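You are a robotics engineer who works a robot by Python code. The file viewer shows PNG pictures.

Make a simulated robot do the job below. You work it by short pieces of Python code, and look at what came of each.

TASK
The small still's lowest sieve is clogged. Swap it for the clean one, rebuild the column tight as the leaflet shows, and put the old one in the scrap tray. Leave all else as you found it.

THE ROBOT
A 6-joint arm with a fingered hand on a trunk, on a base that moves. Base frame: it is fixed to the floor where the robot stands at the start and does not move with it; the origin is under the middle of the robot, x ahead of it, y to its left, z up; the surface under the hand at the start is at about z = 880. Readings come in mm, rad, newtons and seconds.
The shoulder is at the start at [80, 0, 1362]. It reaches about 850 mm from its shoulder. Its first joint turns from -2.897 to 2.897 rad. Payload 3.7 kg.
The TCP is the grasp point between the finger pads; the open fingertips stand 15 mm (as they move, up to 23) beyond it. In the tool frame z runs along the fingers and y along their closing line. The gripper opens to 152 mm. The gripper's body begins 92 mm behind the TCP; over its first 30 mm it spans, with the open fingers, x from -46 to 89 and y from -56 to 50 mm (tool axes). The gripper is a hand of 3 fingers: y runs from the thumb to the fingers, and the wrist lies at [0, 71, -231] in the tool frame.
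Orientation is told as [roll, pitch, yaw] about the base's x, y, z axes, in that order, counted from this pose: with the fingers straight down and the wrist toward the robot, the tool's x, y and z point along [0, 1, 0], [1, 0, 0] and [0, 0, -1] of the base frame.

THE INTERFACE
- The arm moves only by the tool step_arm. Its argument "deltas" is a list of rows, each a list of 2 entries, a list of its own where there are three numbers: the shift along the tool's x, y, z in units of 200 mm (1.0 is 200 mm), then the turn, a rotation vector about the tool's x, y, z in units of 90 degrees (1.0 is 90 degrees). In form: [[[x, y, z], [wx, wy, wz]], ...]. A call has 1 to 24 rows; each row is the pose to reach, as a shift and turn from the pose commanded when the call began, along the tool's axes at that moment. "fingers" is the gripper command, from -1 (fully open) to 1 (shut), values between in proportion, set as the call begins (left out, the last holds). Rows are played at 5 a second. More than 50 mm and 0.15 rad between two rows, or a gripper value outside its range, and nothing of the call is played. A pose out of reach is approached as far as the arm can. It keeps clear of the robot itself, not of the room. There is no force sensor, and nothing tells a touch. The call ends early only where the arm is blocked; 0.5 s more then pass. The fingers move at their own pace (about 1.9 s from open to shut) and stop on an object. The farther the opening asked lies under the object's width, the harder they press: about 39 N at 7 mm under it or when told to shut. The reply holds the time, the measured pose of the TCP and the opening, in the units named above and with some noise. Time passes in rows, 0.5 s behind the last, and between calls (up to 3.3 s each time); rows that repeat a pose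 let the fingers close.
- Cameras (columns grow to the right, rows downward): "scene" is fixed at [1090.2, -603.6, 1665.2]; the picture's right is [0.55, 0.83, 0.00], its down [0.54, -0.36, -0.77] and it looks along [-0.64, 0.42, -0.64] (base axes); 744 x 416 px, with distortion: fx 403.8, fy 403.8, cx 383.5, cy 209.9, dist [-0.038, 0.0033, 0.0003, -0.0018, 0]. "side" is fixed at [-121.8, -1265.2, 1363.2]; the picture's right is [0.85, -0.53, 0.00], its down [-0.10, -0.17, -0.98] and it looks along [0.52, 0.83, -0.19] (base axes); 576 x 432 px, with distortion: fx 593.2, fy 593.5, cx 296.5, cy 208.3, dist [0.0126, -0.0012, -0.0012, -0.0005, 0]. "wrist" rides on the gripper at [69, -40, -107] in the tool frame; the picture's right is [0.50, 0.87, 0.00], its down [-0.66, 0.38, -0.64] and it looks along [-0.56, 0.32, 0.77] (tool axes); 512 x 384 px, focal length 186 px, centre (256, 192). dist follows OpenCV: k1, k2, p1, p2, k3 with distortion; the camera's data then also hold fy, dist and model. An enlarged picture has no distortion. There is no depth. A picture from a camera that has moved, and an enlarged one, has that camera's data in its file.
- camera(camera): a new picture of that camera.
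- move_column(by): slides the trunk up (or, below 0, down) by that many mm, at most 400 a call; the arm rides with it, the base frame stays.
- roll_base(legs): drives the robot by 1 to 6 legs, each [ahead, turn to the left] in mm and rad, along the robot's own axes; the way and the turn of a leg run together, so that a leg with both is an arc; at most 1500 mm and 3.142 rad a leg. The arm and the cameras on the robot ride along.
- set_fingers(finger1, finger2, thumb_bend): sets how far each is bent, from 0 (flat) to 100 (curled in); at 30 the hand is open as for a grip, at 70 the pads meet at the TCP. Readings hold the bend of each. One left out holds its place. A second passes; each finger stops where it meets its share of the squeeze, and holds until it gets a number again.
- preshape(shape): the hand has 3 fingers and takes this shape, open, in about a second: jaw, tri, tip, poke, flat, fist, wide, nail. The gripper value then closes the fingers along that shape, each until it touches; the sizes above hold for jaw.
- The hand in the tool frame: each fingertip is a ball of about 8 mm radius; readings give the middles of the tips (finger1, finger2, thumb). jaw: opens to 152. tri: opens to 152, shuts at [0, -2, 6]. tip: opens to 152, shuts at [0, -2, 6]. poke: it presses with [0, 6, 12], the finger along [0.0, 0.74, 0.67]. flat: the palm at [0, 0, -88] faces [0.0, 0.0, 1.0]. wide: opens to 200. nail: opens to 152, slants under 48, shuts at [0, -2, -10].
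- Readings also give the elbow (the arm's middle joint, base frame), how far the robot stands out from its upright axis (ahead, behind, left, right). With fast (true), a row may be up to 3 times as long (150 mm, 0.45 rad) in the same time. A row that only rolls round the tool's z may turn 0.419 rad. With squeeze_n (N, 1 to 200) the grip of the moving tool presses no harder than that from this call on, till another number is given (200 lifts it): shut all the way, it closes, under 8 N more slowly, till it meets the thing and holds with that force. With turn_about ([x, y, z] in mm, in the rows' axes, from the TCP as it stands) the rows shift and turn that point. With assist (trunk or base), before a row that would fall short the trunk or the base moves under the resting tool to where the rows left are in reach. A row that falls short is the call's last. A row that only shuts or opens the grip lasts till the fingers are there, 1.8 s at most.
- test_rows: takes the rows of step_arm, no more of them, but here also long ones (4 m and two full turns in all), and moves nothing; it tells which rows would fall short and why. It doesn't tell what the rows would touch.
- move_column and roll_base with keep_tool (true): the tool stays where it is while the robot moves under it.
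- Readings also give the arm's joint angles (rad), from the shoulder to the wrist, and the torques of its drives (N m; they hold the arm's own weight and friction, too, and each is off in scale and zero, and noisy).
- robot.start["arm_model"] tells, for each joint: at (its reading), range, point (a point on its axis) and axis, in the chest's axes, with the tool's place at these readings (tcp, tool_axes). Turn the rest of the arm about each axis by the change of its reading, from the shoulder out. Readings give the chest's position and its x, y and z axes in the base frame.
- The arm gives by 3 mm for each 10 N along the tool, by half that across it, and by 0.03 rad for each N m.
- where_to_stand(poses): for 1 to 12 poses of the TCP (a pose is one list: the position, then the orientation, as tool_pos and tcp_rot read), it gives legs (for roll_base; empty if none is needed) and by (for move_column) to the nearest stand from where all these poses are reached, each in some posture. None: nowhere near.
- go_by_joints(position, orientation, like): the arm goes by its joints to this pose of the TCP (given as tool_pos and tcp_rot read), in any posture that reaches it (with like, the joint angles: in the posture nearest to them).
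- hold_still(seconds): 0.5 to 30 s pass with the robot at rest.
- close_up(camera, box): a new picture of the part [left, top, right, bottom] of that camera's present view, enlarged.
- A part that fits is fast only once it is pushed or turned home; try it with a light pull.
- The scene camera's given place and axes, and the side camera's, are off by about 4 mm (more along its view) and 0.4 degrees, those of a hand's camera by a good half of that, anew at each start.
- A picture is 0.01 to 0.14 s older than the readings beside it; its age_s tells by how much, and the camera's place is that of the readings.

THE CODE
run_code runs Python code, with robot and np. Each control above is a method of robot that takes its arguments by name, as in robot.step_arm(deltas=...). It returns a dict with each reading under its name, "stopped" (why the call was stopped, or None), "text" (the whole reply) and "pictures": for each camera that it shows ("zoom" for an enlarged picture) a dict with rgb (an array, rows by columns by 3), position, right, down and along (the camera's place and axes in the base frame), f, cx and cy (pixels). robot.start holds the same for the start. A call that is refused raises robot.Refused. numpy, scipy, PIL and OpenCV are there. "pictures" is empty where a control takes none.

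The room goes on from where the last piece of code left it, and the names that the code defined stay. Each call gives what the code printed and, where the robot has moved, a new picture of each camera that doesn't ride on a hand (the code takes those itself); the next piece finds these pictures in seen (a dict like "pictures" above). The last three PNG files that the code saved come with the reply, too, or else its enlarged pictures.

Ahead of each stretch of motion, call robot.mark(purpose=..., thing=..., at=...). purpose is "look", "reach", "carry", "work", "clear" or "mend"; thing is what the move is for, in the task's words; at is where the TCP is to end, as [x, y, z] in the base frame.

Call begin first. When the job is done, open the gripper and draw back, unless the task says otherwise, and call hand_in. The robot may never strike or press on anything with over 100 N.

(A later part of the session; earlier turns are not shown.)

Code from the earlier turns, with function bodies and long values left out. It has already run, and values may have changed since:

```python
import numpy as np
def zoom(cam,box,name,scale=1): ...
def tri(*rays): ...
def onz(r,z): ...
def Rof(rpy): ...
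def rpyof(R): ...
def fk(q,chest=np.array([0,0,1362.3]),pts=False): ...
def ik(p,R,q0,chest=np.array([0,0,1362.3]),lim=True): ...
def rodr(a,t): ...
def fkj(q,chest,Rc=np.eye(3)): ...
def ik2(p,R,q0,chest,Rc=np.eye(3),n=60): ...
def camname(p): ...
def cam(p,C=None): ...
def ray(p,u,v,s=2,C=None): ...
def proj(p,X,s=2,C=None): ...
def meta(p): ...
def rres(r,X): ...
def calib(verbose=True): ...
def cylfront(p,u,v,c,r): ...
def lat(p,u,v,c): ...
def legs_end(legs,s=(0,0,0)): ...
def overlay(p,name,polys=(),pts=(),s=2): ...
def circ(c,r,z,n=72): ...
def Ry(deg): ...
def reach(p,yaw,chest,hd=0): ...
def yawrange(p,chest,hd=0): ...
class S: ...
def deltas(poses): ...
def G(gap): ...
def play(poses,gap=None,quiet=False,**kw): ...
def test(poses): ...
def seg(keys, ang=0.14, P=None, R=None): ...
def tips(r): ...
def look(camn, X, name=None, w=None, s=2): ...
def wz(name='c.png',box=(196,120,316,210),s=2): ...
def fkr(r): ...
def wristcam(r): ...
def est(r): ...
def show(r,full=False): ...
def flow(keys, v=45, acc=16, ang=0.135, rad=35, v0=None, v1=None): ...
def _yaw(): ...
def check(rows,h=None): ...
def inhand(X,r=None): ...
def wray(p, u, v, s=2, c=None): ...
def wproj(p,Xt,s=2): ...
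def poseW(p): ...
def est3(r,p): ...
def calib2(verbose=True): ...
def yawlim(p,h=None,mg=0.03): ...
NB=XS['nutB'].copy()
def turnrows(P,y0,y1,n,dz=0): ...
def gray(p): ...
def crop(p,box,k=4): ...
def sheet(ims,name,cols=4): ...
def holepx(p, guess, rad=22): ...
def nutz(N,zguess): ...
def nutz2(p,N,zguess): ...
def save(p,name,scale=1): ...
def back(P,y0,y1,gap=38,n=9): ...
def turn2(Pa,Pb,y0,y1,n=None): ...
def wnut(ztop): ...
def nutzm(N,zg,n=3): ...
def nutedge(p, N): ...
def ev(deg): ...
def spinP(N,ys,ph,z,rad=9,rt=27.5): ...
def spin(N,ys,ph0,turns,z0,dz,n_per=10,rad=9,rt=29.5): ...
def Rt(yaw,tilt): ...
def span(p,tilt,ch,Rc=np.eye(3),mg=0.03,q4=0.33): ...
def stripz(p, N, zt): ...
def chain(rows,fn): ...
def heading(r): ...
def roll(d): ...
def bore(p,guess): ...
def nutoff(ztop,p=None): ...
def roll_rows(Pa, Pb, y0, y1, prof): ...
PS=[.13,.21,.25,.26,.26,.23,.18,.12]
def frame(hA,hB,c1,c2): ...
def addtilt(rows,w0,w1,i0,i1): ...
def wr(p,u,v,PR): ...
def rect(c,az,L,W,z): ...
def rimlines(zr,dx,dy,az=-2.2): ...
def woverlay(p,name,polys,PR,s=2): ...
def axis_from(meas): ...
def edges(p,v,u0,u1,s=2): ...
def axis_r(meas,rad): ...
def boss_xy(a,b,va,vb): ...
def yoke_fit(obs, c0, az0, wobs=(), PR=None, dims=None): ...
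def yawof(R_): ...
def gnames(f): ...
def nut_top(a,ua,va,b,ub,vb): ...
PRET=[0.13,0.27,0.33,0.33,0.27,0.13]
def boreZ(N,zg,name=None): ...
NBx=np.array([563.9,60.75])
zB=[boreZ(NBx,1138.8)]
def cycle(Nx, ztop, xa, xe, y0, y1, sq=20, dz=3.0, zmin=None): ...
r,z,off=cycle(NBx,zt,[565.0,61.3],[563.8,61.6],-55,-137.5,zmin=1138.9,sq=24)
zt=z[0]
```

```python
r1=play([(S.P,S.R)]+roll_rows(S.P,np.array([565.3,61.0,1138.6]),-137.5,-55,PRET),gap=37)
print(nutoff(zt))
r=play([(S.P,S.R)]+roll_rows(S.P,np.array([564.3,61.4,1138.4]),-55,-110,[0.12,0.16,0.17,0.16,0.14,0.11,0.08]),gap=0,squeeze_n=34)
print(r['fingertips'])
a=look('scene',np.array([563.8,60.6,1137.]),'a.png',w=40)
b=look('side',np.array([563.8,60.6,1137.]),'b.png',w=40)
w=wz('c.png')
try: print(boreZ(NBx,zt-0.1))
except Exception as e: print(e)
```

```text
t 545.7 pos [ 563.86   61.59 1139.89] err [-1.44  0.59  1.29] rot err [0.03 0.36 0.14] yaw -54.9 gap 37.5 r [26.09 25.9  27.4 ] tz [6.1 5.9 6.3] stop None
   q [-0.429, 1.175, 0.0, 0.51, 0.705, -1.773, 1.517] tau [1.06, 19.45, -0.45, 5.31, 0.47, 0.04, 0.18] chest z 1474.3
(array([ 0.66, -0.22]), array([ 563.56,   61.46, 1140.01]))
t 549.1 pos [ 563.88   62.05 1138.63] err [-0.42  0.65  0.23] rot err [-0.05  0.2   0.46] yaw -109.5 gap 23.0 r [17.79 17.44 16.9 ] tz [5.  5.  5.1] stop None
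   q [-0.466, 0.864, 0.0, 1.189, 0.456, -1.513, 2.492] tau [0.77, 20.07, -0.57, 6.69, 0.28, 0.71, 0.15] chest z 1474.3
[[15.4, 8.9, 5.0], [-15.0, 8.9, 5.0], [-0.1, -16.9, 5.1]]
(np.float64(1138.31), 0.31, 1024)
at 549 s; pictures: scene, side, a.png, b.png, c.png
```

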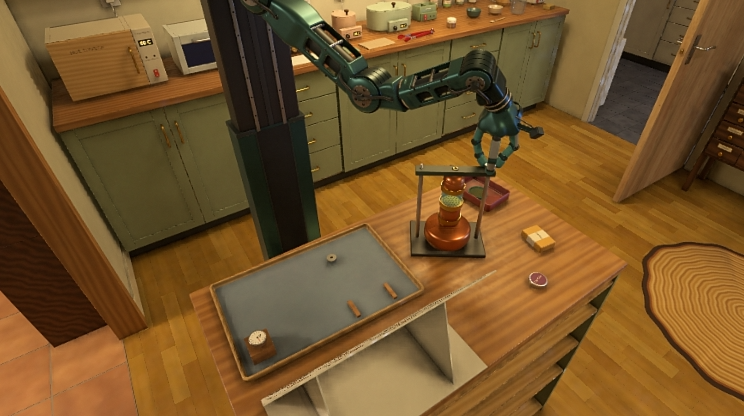

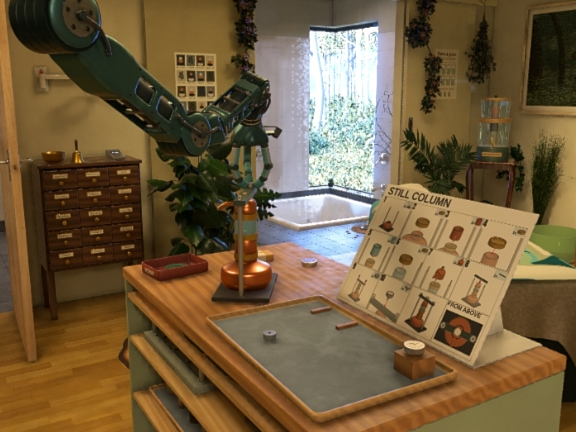

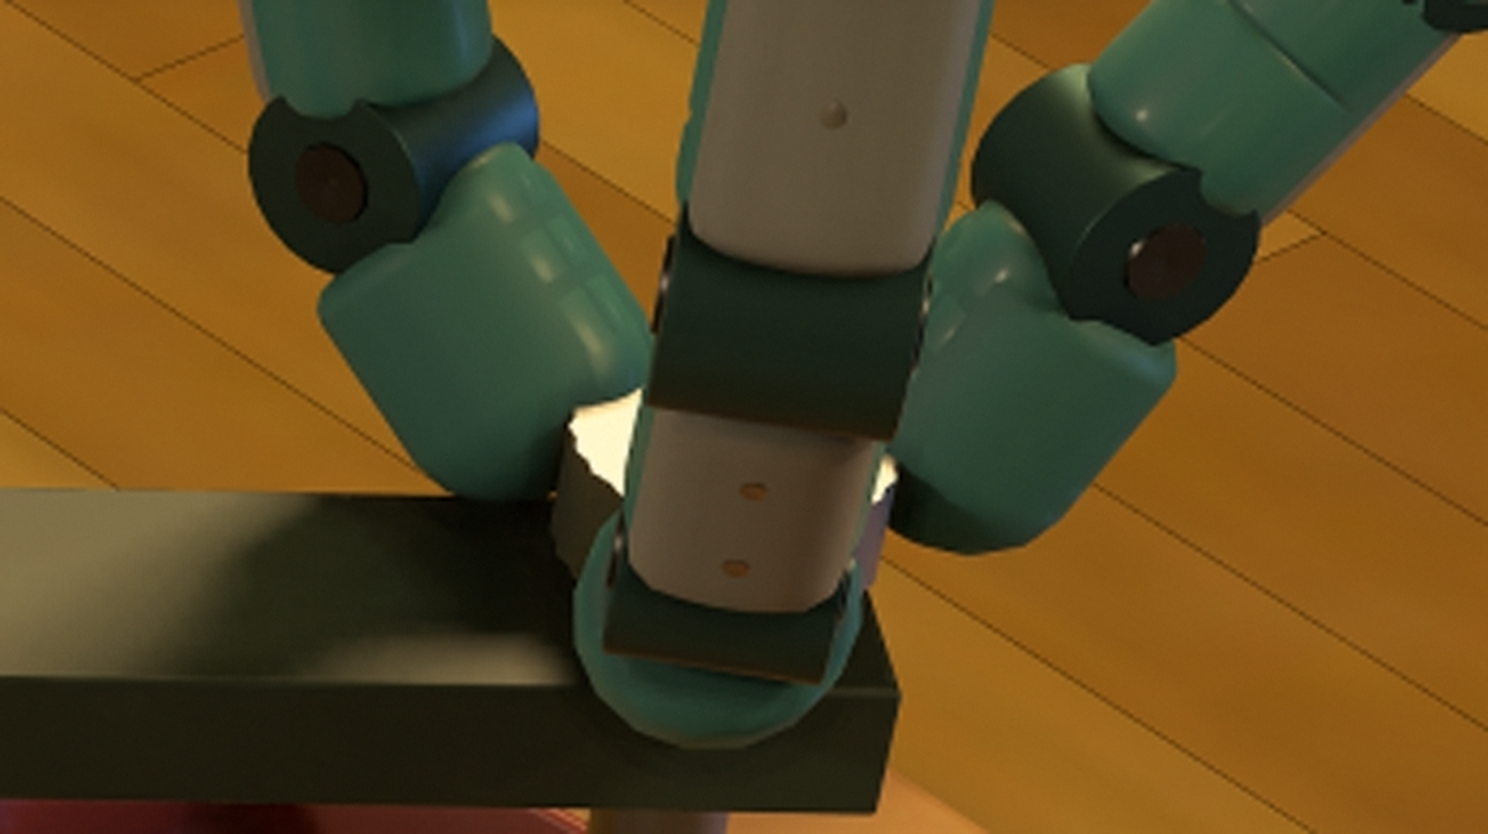

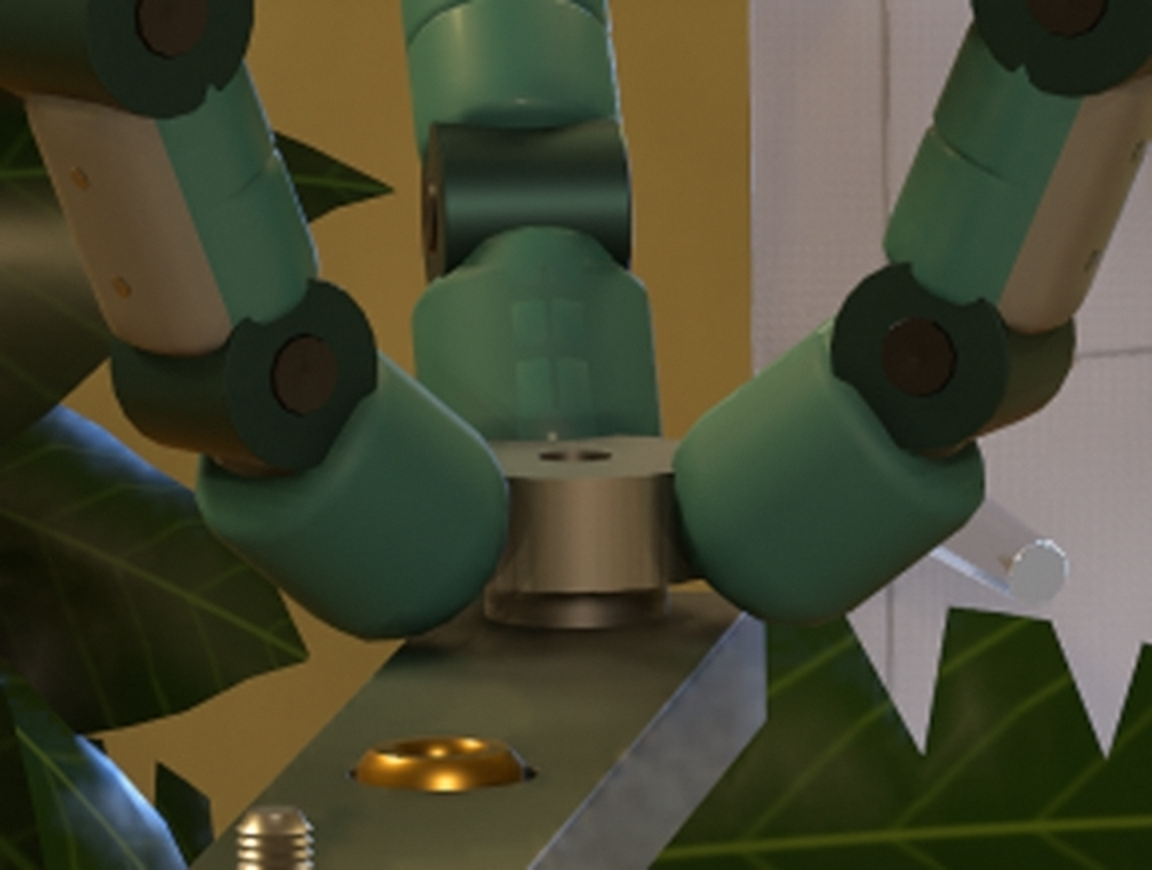

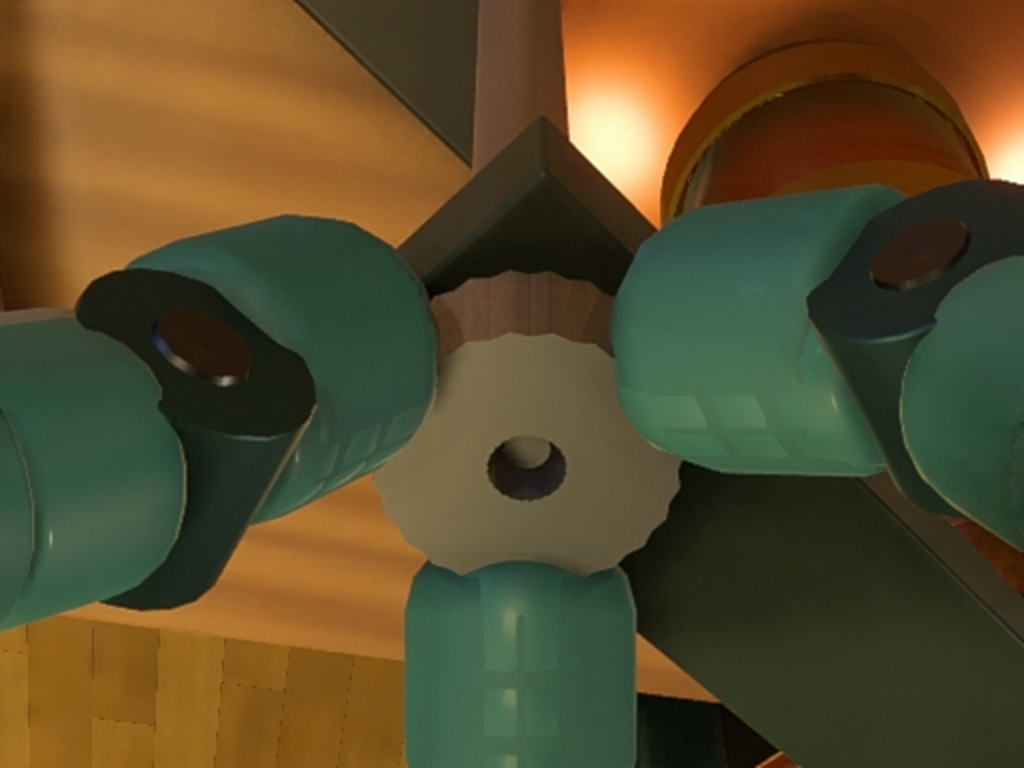

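```python
w_pre=w
r=play(roll_rows(S.P,np.array([563.9,61.6,1138.6]),-110,-132.5,[0.08,0.11,0.11,0.09]))
print(r['fingertips'])
w=wz('c.png')
b=look('side',np.array([563.8,60.6,1137.]),'b.png',w=40)
print(boreZ(NBx,zt-0.1,'a.png'))
```

```text
t 550.4 pos [ 563.54   62.42 1139.2 ] err [-0.36  0.82  0.6 ] rot err [-0.04  0.08  0.13] yaw -132.4 gap 23.1 r [17.79 17.44 16.9 ] tz [5.  5.  5.1] stop None
   q [-0.513, 0.817, 0.0, 1.293, 0.197, -1.438, 2.878] tau [-0.31, 19.48, -0.05, 6.96, 0.07, 0.58, 0.21] chest z 1474.7
[[15.4, 8.9, 5.0], [-15.0, 8.9, 5.0], [-0.1, -16.9, 5.1]]
(np.float64(1134.89), 0.19, 715)
at 550 s; pictures: scene, side, c.png, b.png, a.png
```

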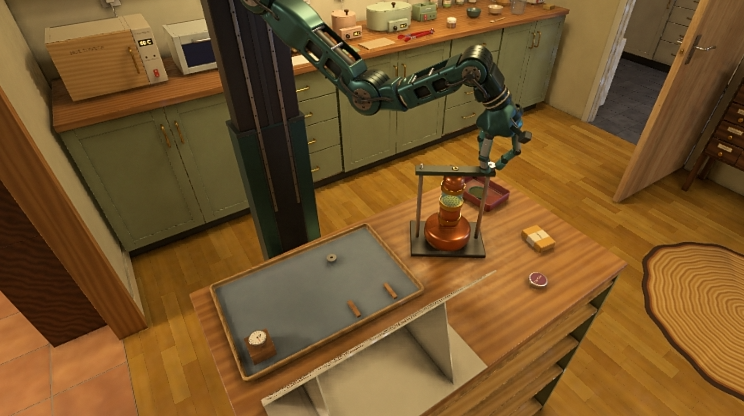

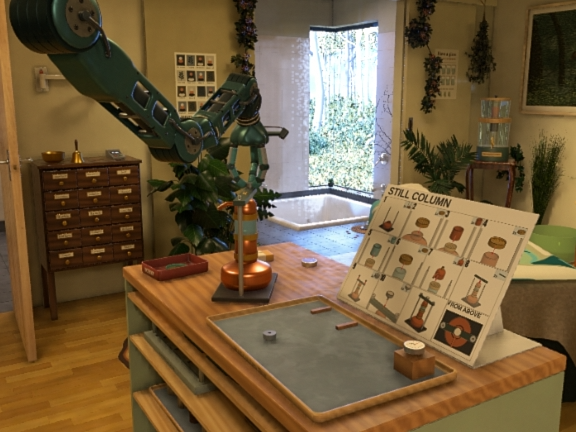

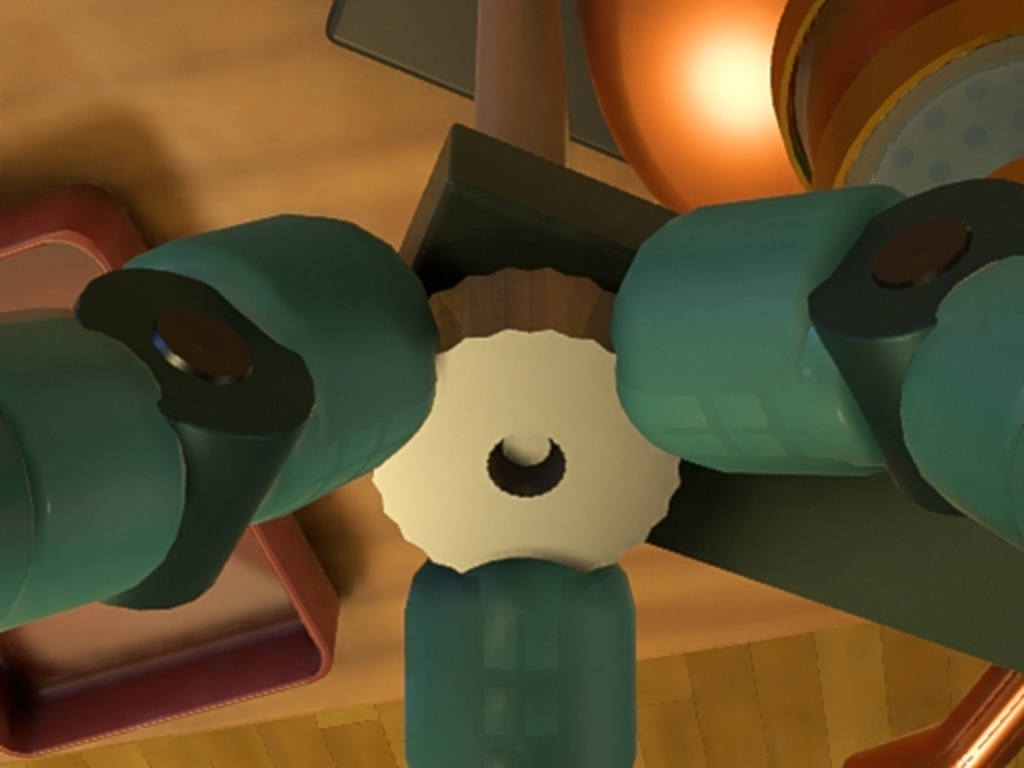

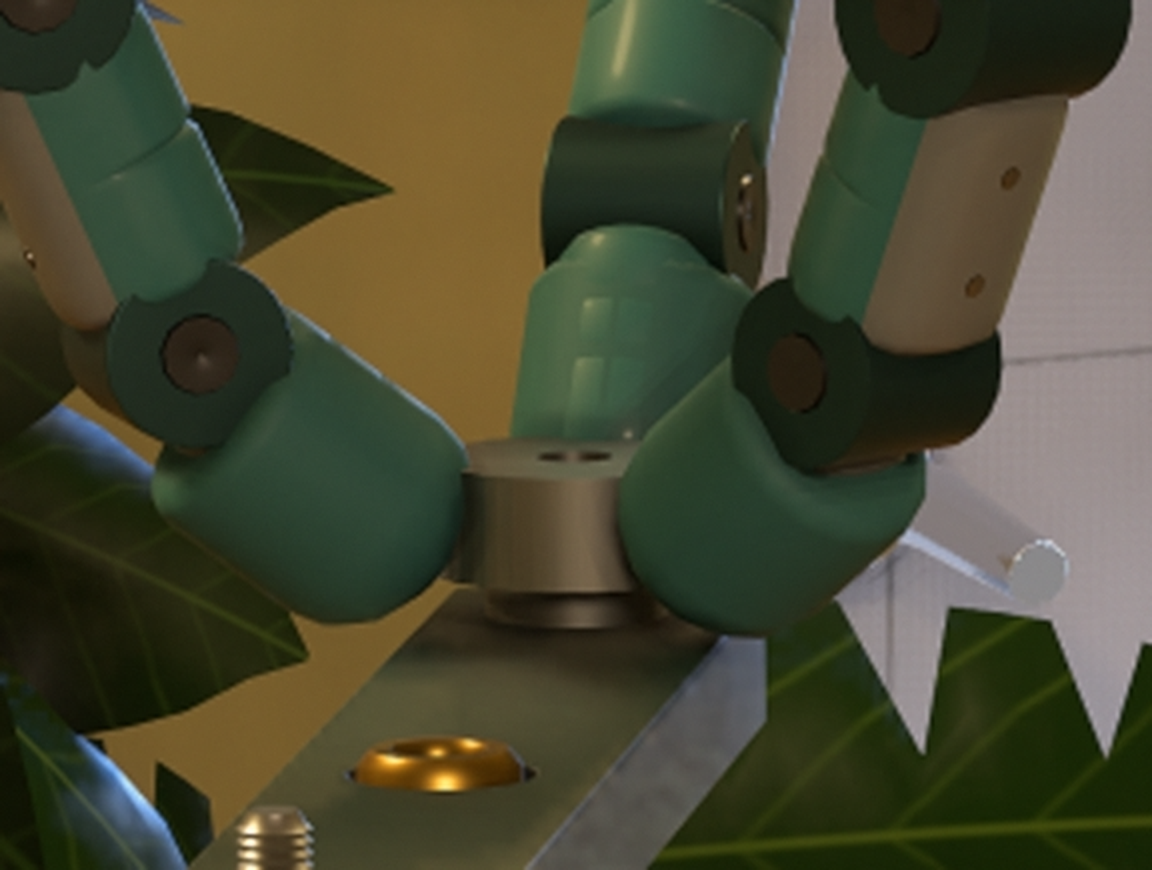

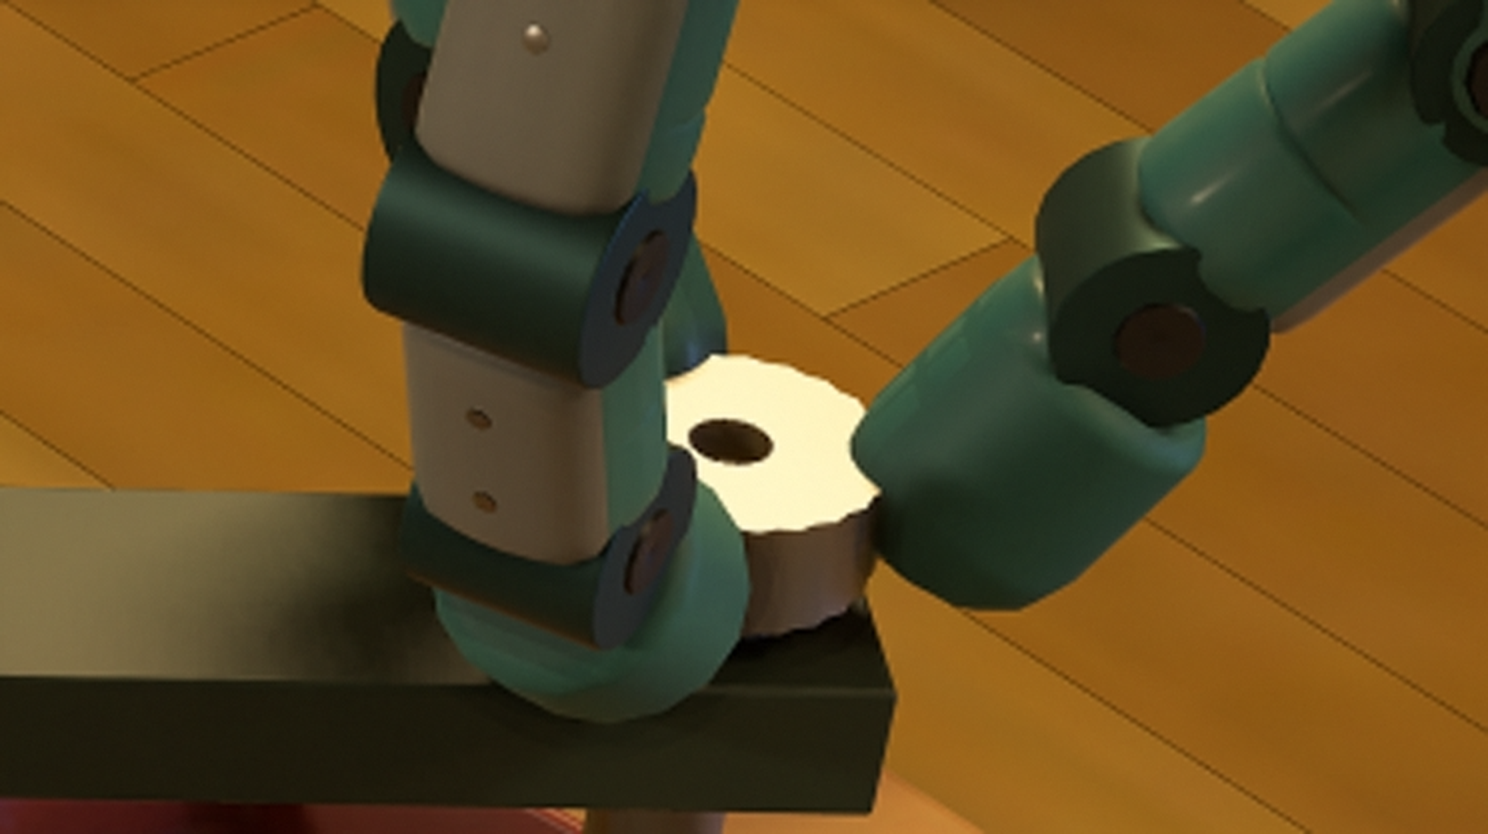

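```python
def knurl(w,zrel,guess=(524,465),N=24):
    # phase (deg, tool frame) of the teeth on the top face's outline, from the wrist zoom
    from scipy.ndimage import map_coordinates
    g=w['rgb'].astype(float)
    best=None
    c=onz(wray(w,*guess),zrel)
    th=np.radians(np.arange(0,360,1.0)); rr=np.arange(10.5,15.5,0.05)
    X=np.stack([c[0]+np.outer(np.cos(th),rr),c[1]+np.outer(np.sin(th),rr),np.full((len(th),len(rr)),zrel)],-1).reshape(-1,3)
    uv=np.array([np.ravel(wproj(w,x,1)) for x in X[::1]]) if False else wproj(w,X,1)
    im=np.stack([map_coordinates(g[...,k],[uv[:,1]-0.5,uv[:,0]-0.5],order=1) for k in range(3)],-1).reshape(len(th),len(rr),3)
    d=np.linalg.norm(np.diff(im,axis=1),axis=2); d=d**3
    re=(d*rr[:-1]).sum(1)/d.sum(1)
    out=[]
    for mid in (-30,90,210):
        idx=(np.arange(mid-22,mid+23))%360; y=re[idx]; t=np.radians(np.arange(mid-22,mid+23))
        A=np.c_[np.ones_like(t),t,t*t,np.cos(N*t),np.sin(N*t)]; k=np.linalg.lstsq(A,y,rcond=None)[0]
        out.append((round(float(np.degrees(np.arctan2(k[4],k[3]))/N),1),round(float(np.hypot(k[3],k[4])),2)))
    return out
print(knurl(w_pre,3.7,(527,467)),knurl(w,4.2,(527,464)))
zt=1134.89
r1=play([(S.P,S.R)]+roll_rows(S.P,np.array([565.3,61.0,1138.2]),-132.5,-80,[0.13,0.2,0.25,0.2,0.13]),gap=37)
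w0=wz('a.png'); print(nutoff(zt))
r=play([(S.P,S.R)]+roll_rows(S.P,np.array([563.9,61.6,1138.4]),-80,-132.5,[0.11,0.15,0.16,0.15,0.14,0.11,0.08]),gap=0,squeeze_n=34)
print(r['fingertips'])
w=wz('c.png')
print(boreZ(NBx,zt-0.1,'b.png'))
```

```text
[(-6.1, 0.17), (-5.3, 0.18), (-6.6, 0.18)] [(-6.7, 0.17), (-6.1, 0.21), (-7.1, 0.18)]
t 552.9 pos [ 563.69   62.33 1140.81] err [-1.61  1.33  2.61] rot err [0.34 0.28 0.25] yaw -79.8 gap 36.7 r [27.7  26.01 26.1 ] tz [5.9 6.2 7.5] stop None
   q [-0.431, 0.983, 0.0, 0.937, 0.681, -1.676, 1.997] tau [0.73, 18.51, -0.57, 5.02, 0.23, 0.41, 0.11] chest z 1474.5
(array([ 0.35, -1.84]), array([ 563.33,   62.57, 1140.81]))
t 555.8 pos [ 566.57   63.05 1139.35] err [2.67 1.45 0.95] rot err [ 0.06 -0.02  0.53] yaw -132.0 gap 19.3 r [18.58 19.36 14.  ] tz [4.7 6.4 4.7] stop None
   q [-0.513, 0.822, 0.0, 1.281, 0.202, -1.431, 2.869] tau [-0.55, 15.49, -0.15, 5.53, 0.44, -0.54, 0.69] chest z 1474.2
[[15.6, 10.1, 4.7], [-16.7, 9.8, 6.4], [-0.2, -14.0, 4.7]]
(np.float64(1133.94), 0.13, 631)
at 556 s; pictures: scene, side, a.png, c.png, b.png
```

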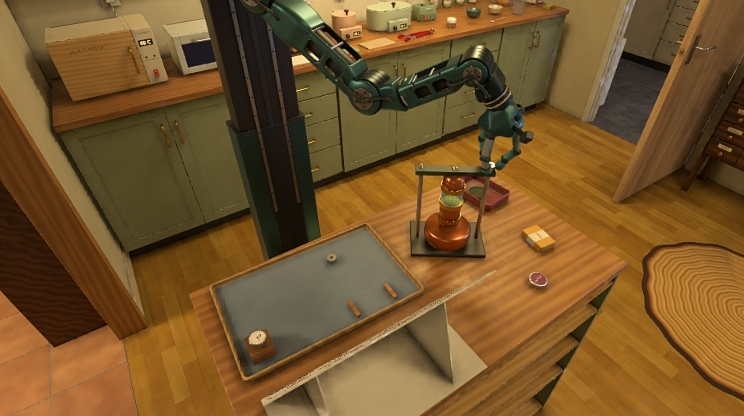

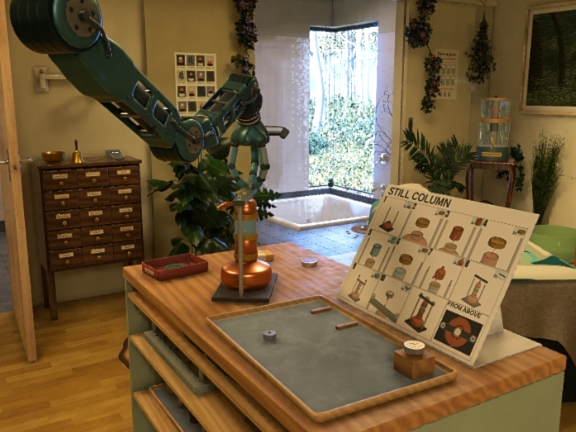

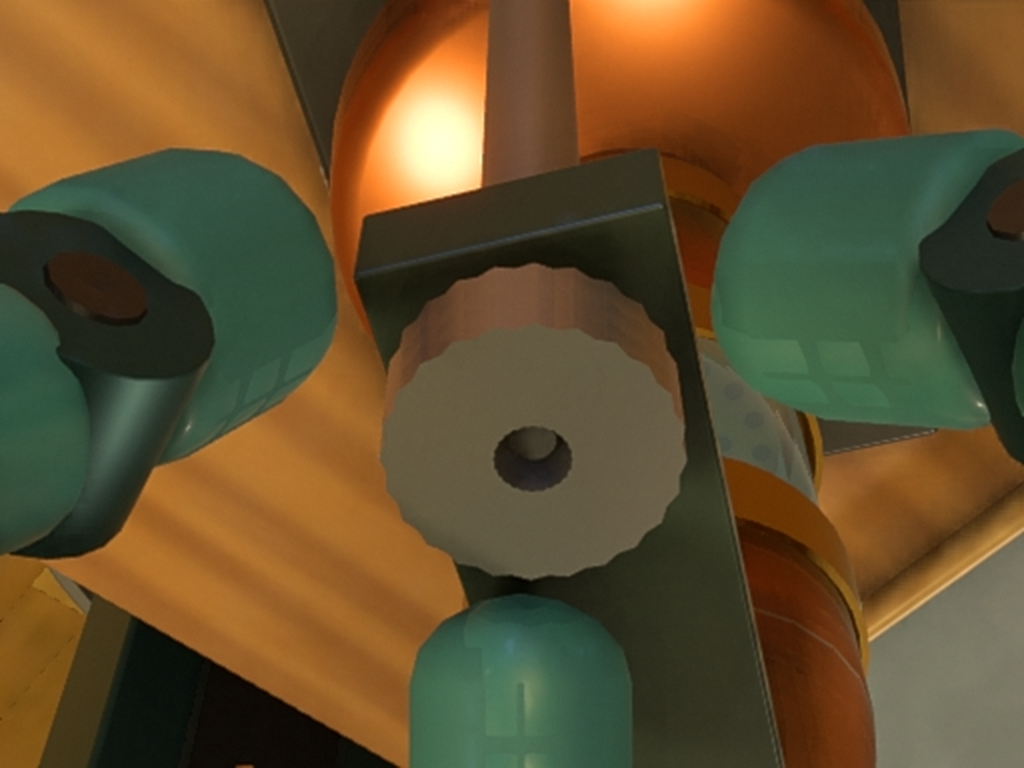

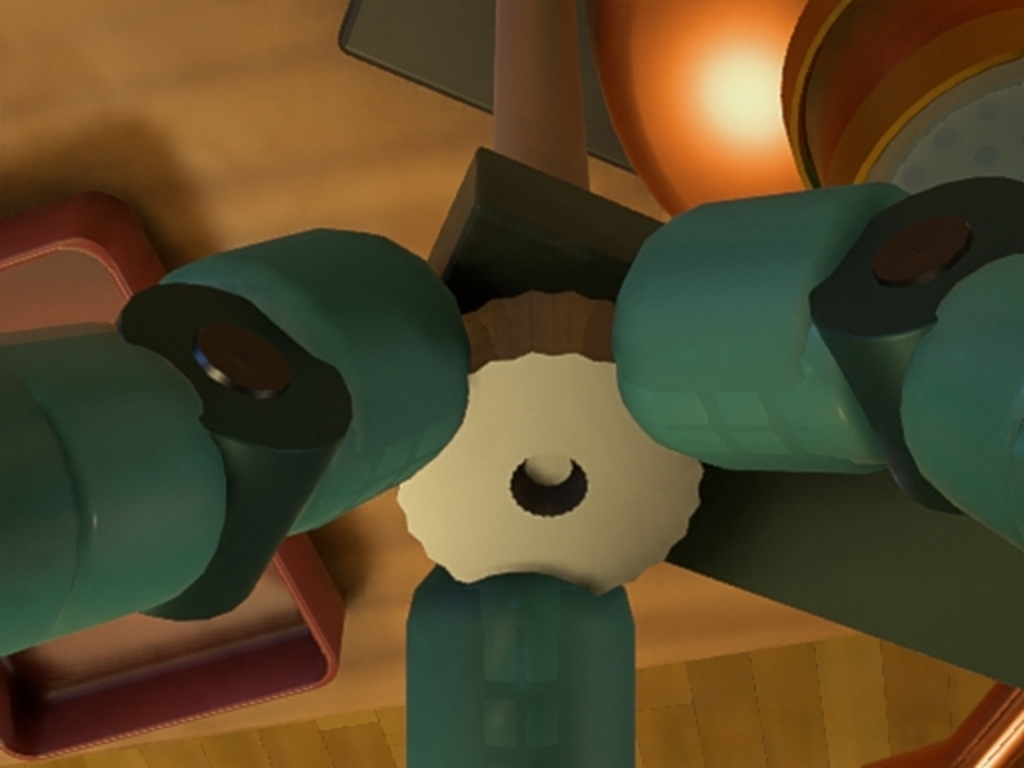

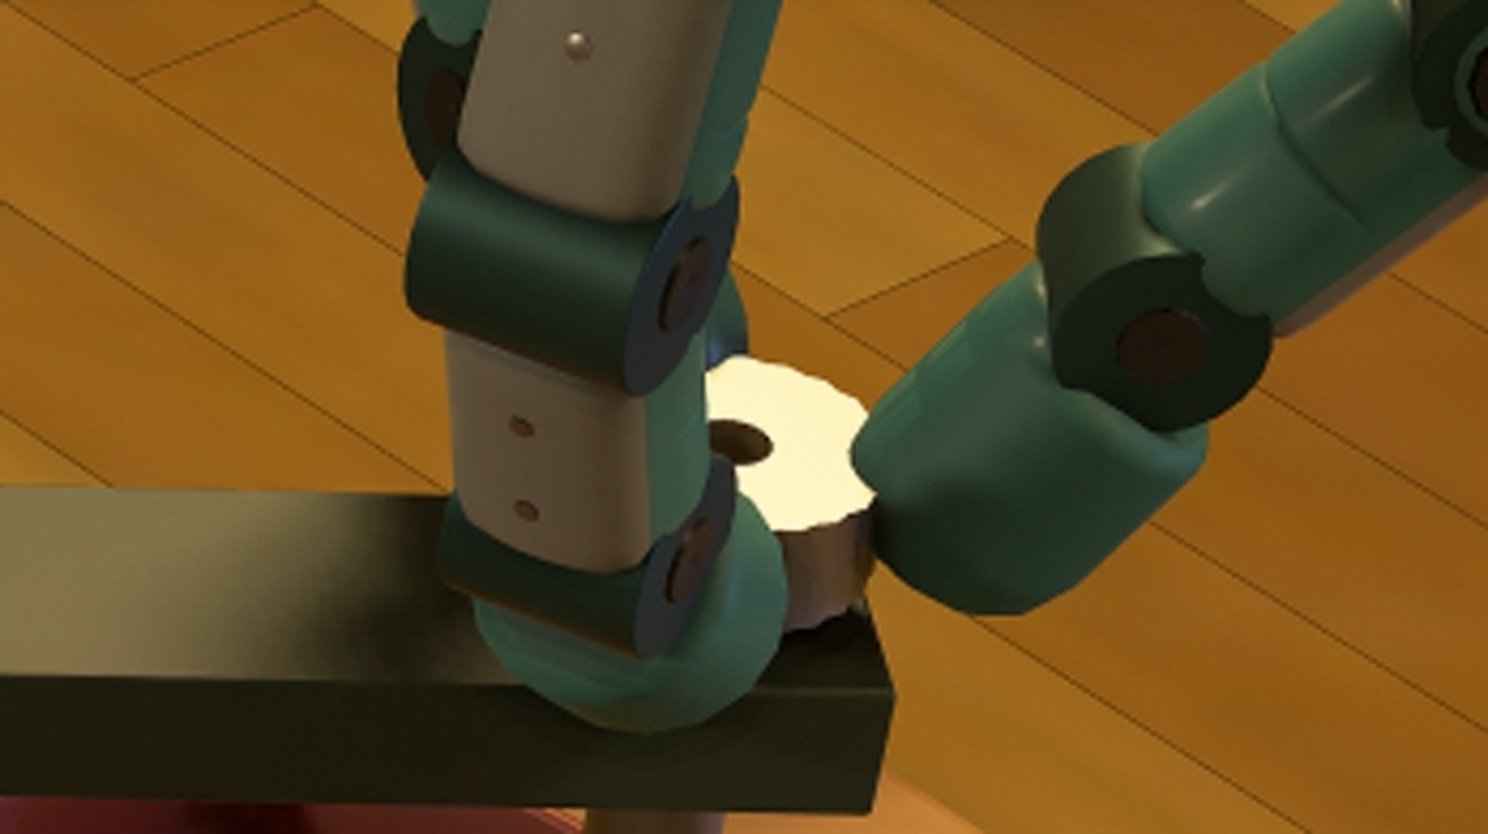

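```python
print(knurl(w0,5.9,(533,458)),knurl(w,4.5,(549,485)))
robot.mark(purpose="clear",thing="first knurled nut",at=[563.8,61.0,1165.])
r=play([(S.P,S.R)],gap=42)
print('nutzm',nutzm(NB,1135.1))
w=wz('c.png'); P,R=est3(r,w); print(P)
b=look('side',np.array([563.8,60.6,1137.]),'b.png',w=40)
print(boreZ(NBx,1134.85,'a.png'))
```

```text
[(0.1, 0.2), (1.3, 0.18), (-0.0, 0.17)] [(-6.5, 0.18), (-6.3, 0.22), (-6.7, 0.17)]
t 557.8 pos [ 563.03   62.08 1139.66] err [-0.87  0.48  1.26] rot err [0.01 0.14 0.21] yaw -132.3 gap 42.2 r [30.54 29.15 28.51] tz [5.9 5.2 6.1] stop None
   q [-0.515, 0.82, 0.0, 1.288, 0.197, -1.436, 2.878] tau [0.73, 16.4, -0.37, 5.67, 0.03, 0.63, 0.09] chest z 1473.3
nutzm 1135.0236604544932
[ 563.47   62.16 1139.83]
(np.float64(1134.88), 0.19, 714)
at 558 s; pictures: scene, side, c.png, b.png, a.png
```

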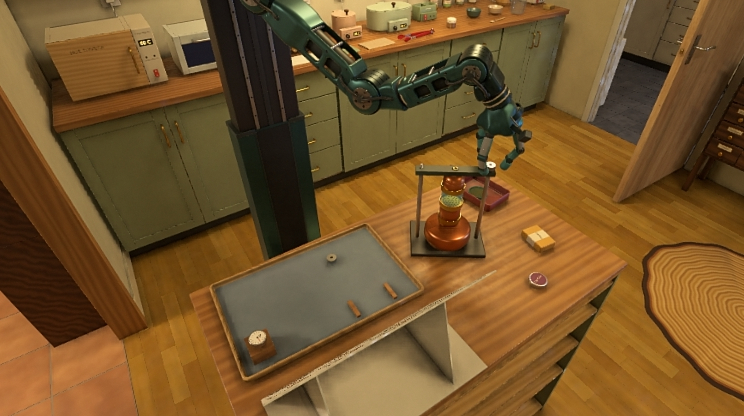

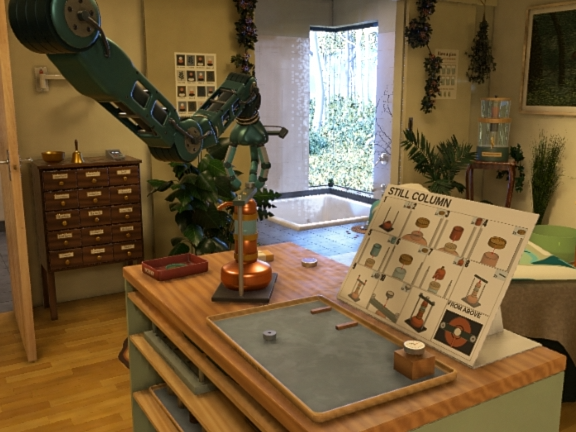

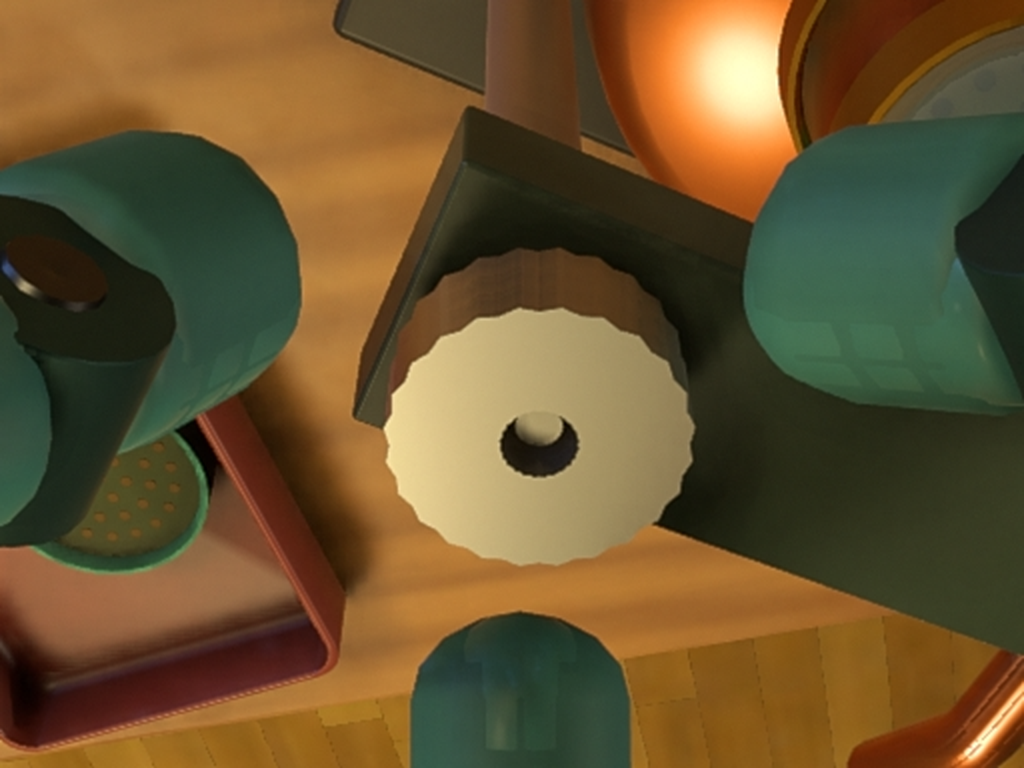

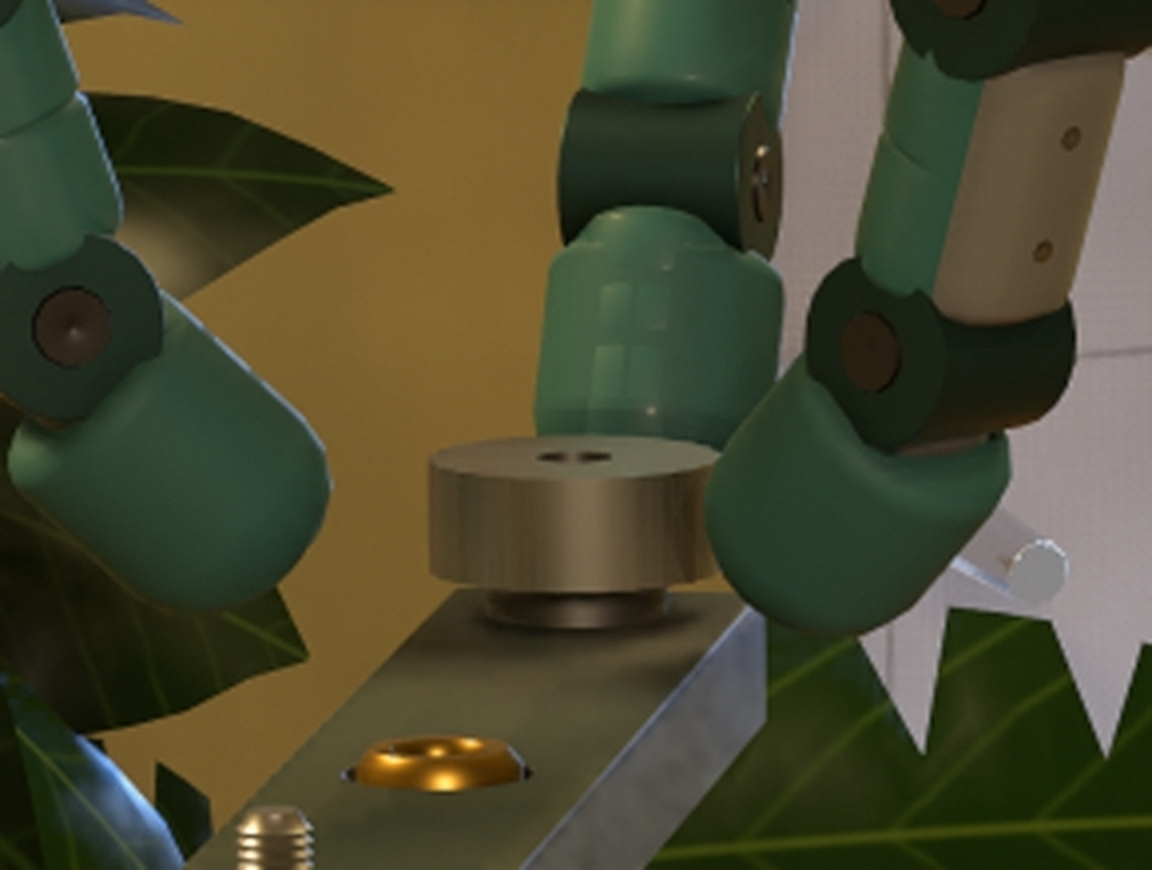

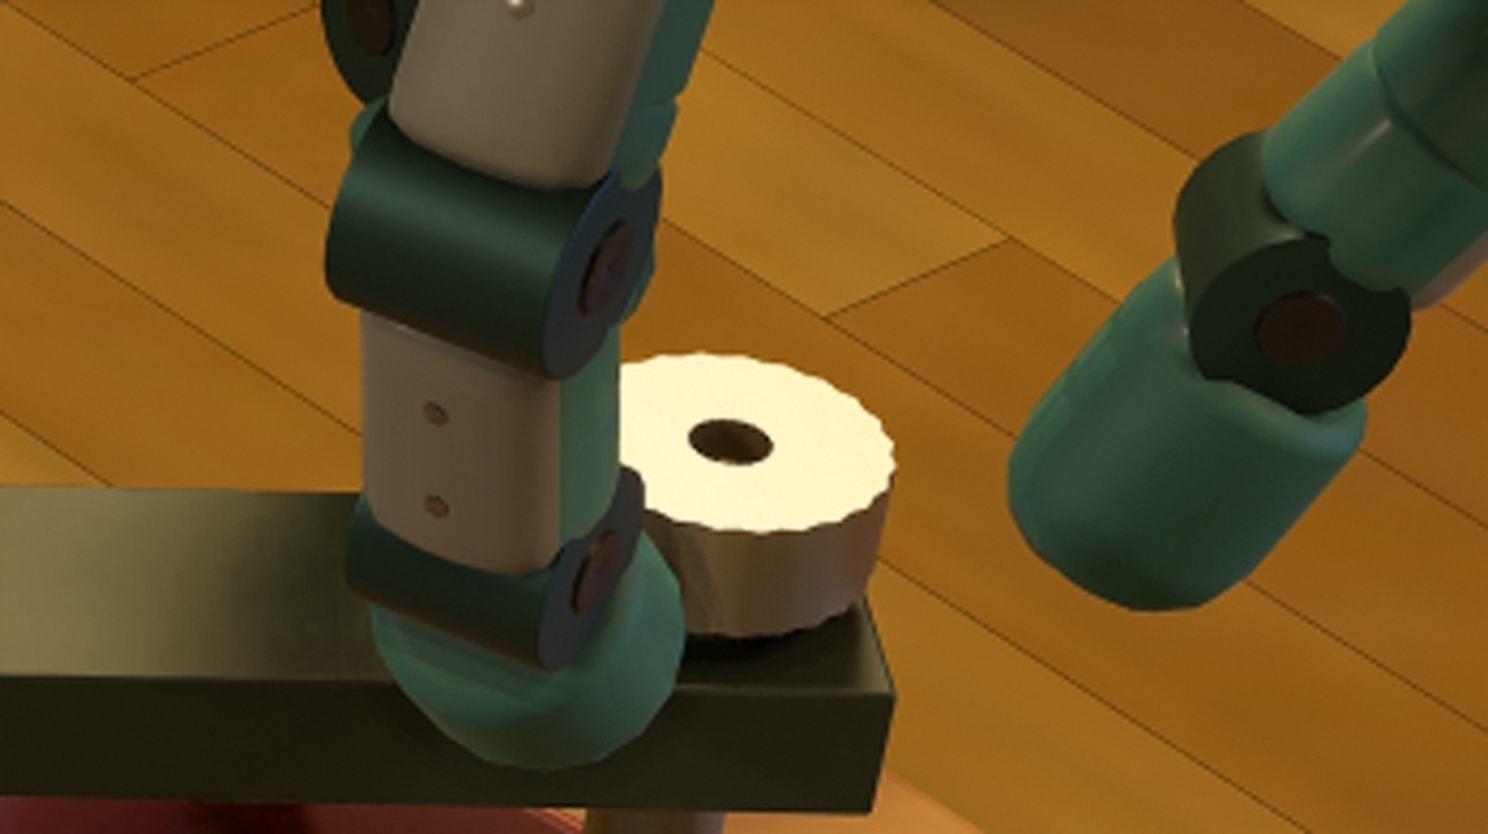

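```python
print(S.last['chest position'],S.last['robot x, y, heading'])
for back in (0,90,110,135,150):
    o=np.array([back,back*0.011,0])
    print('back',back,'nutA stud',yawlim(np.array([468.1,-72.6,1139.5])+o,h=1474),yawlim(np.array([468.1,-72.6,1143.5])+o,h=1474),'mat',yawlim(np.array([411.4,-309.2,902])+o,h=1474),'boss',yawlim(np.array([516,-6,1140.])+o,h=1474),yawlim(np.array([516,-6,1165.])+o,h=1474))
    print('    thermo',[(h,yawlim(np.array([559.1,-558.3,936])+o,h=h)) for h in (1474,1400,1350,1300,1250,1200)])
```

```text
[-10.3, -250.9, 1473.3] [-9.0, -252.9, 0.011]
back 0 nutA stud (-141, -101) (-141, -103) mat (-183, -77) boss (-139, -73) (-137, -81)
    thermo [(1474, (-205, -183)), (1400, (-203, -145)), (1350, (-203, -131)), (1300, (-201, -119)), (1250, (-201, -111)), (1200, (-199, -115))]
back 90 nutA stud (-147, -79) (-147, -79) mat (-179, -41) boss (-145, -67) (-145, -63)
    thermo [(1474, None), (1400, None), (1350, None), (1300, (-199, -193)), (1250, (-199, -177)), (1200, (-199, -171))]
back 110 nutA stud (-149, -71) (-149, -73) mat (-179, -67) boss (-145, -83) (-145, -79)
    thermo [(1474, None), (1400, None), (1350, None), (1300, None), (1250, None), (1200, None)]
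back 135 nutA stud (-151, -49) (-149, -55) mat (-179, -89) boss (-147, -103) (-147, -99)
    thermo [(1474, None), (1400, None), (1350, None), (1300, None), (1250, None), (1200, None)]
back 150 nutA stud (-151, -63) (-151, -63) mat (-179, -101) boss (-149, -117) (-147, -113)
    thermo [(1474, None), (1400, None), (1350, None), (1300, None), (1250, None), (1200, None)]
at 558 s; pictures: none, as the robot has not moved
```

```python
Pa=S.P.copy()
r=play(flow([(np.array([Pa[0],Pa[1],1166.]),-130.)],v=25,acc=14))
robot.mark(purpose="reach",thing="second knurled nut",at=[411.4,-309.2,902.2])
r=roll(-135)
print(S.P,S.yaw(),S.last['chest position'])
Pn=np.array([411.4,-309.2,904.0])
keys=[(np.array([425,-150,1166.]),-126.),(np.array([413,-290,1030.]),-112.),(np.array([Pn[0],Pn[1],975.]),-108.),(Pn,-108.)]
rows=flow(keys,v=44,acc=14,rad=30)
print(len(rows)); ok=check(rows)
for p,R_ in rows: print(np.round(p,1), yawof(R_))
```

```text
t 558.8 pos [ 562.92   62.67 1167.17] err [-0.98  1.07  1.17] rot err [ 0.03  0.11 -0.05] yaw -130.0 gap 42.2 r [30.54 29.15 28.51] tz [5.9 5.2 6.1] stop None
   q [-0.51, 0.862, 0.0, 1.311, 0.223, -1.508, 2.855] tau [1.34, 17.08, -0.79, 5.03, -0.07, 0.49, 0.17] chest z 1473.3
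t 560.6 pos [ 425.15   61.97 1168.55] err [ 0.35 -0.01 -0.21] rot err [ 0.01  0.02 -0.02] yaw -130.0 gap 42.2 r [30.54 29.15 28.51] tz [5.9 5.2 6.1] stop None
   q [-0.511, 0.862, 0.0, 1.309, 0.223, -1.508, 2.855] tau [0.47, 17.3, -0.66, 5.53, -0.09, 0.6, 0.1] chest z 1474.0
[-144.8, -253.2, 0.012] [-148.4, -251.5, 1474.0] 0.6933144254332311
[ 424.8    61.99 1168.76] -130.0 [-148.4, -251.5, 1474.0]
16
rows 16 bad [] margin 0.155 q end [ 0.28  0.6   0.    0.8   0.71 -1.41  1.5 ]
[ 424.8   54.1 1168.7] -129.9
[ 424.8   33.  1168.4] -129.5
[ 424.9   -1.2 1167.9] -128.8
[ 424.9  -42.6 1167.4] -128.0
[ 424.9  -84.  1166.9] -127.2
[ 425.  -125.4 1166.2] -126.5
[ 423.8 -163.6 1151.9] -124.6
[ 421.3 -193.7 1123.6] -121.6
[ 418.7 -223.3 1094.8] -118.7
[ 416.2 -252.9 1066. ] -115.7
[ 413.7 -281.5 1036.2] -112.7
[ 412.1 -300.5  999.8] -109.8
[ 411.4 -308.6  959.3] -108.1
[ 411.4 -309.2  927.7] -108.0
[ 411.4 -309.2  909.3] -108.0
[ 411.4 -309.2  904. ] -108.0
at 561 s; pictures: scene, side
```

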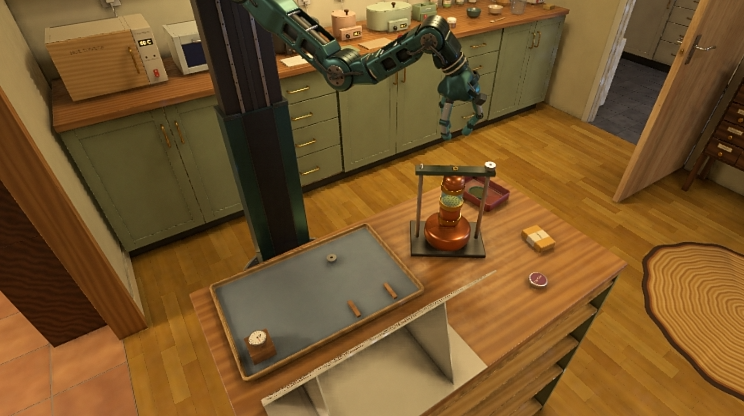

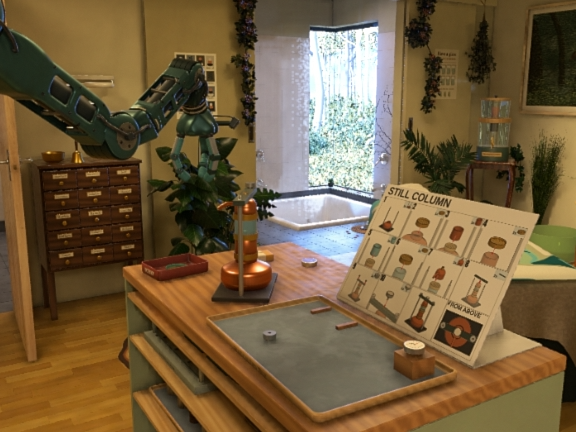

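```python
Pn=np.array([411.0,-309.6,905.5])
keys=[(np.array([425,-150,1166.]),-126.),(np.array([413,-290,1030.]),-112.),(np.array([Pn[0],Pn[1],975.]),-108.),(Pn,-108.)]
rows=flow(keys,v=44,acc=14,rad=30)
r=play(rows,squeeze_n=20)
w=wz('c.png')
print(nutoff(898.3))
b=look('side',np.array([411.,-309.,900.]),'b.png',w=60)
```

```text
t 564.4 pos [ 411.19 -310.3   904.42] err [ 0.19 -0.7  -1.08] rot err [0.04 0.16 0.03] yaw -108.0 gap 42.1 r [30.54 29.15 28.51] tz [5.9 5.2 6.1] stop None
   q [0.283, 0.597, 0.0, 0.815, 0.707, -1.424, 1.504] tau [0.82, 14.03, -0.76, 4.58, 0.45, 0.09, 0.15] chest z 1473.7
(array([0.93, 0.86]), array([ 411.28, -310.19,  904.8 ]))
at 564 s; pictures: scene, side, c.png, b.png
```

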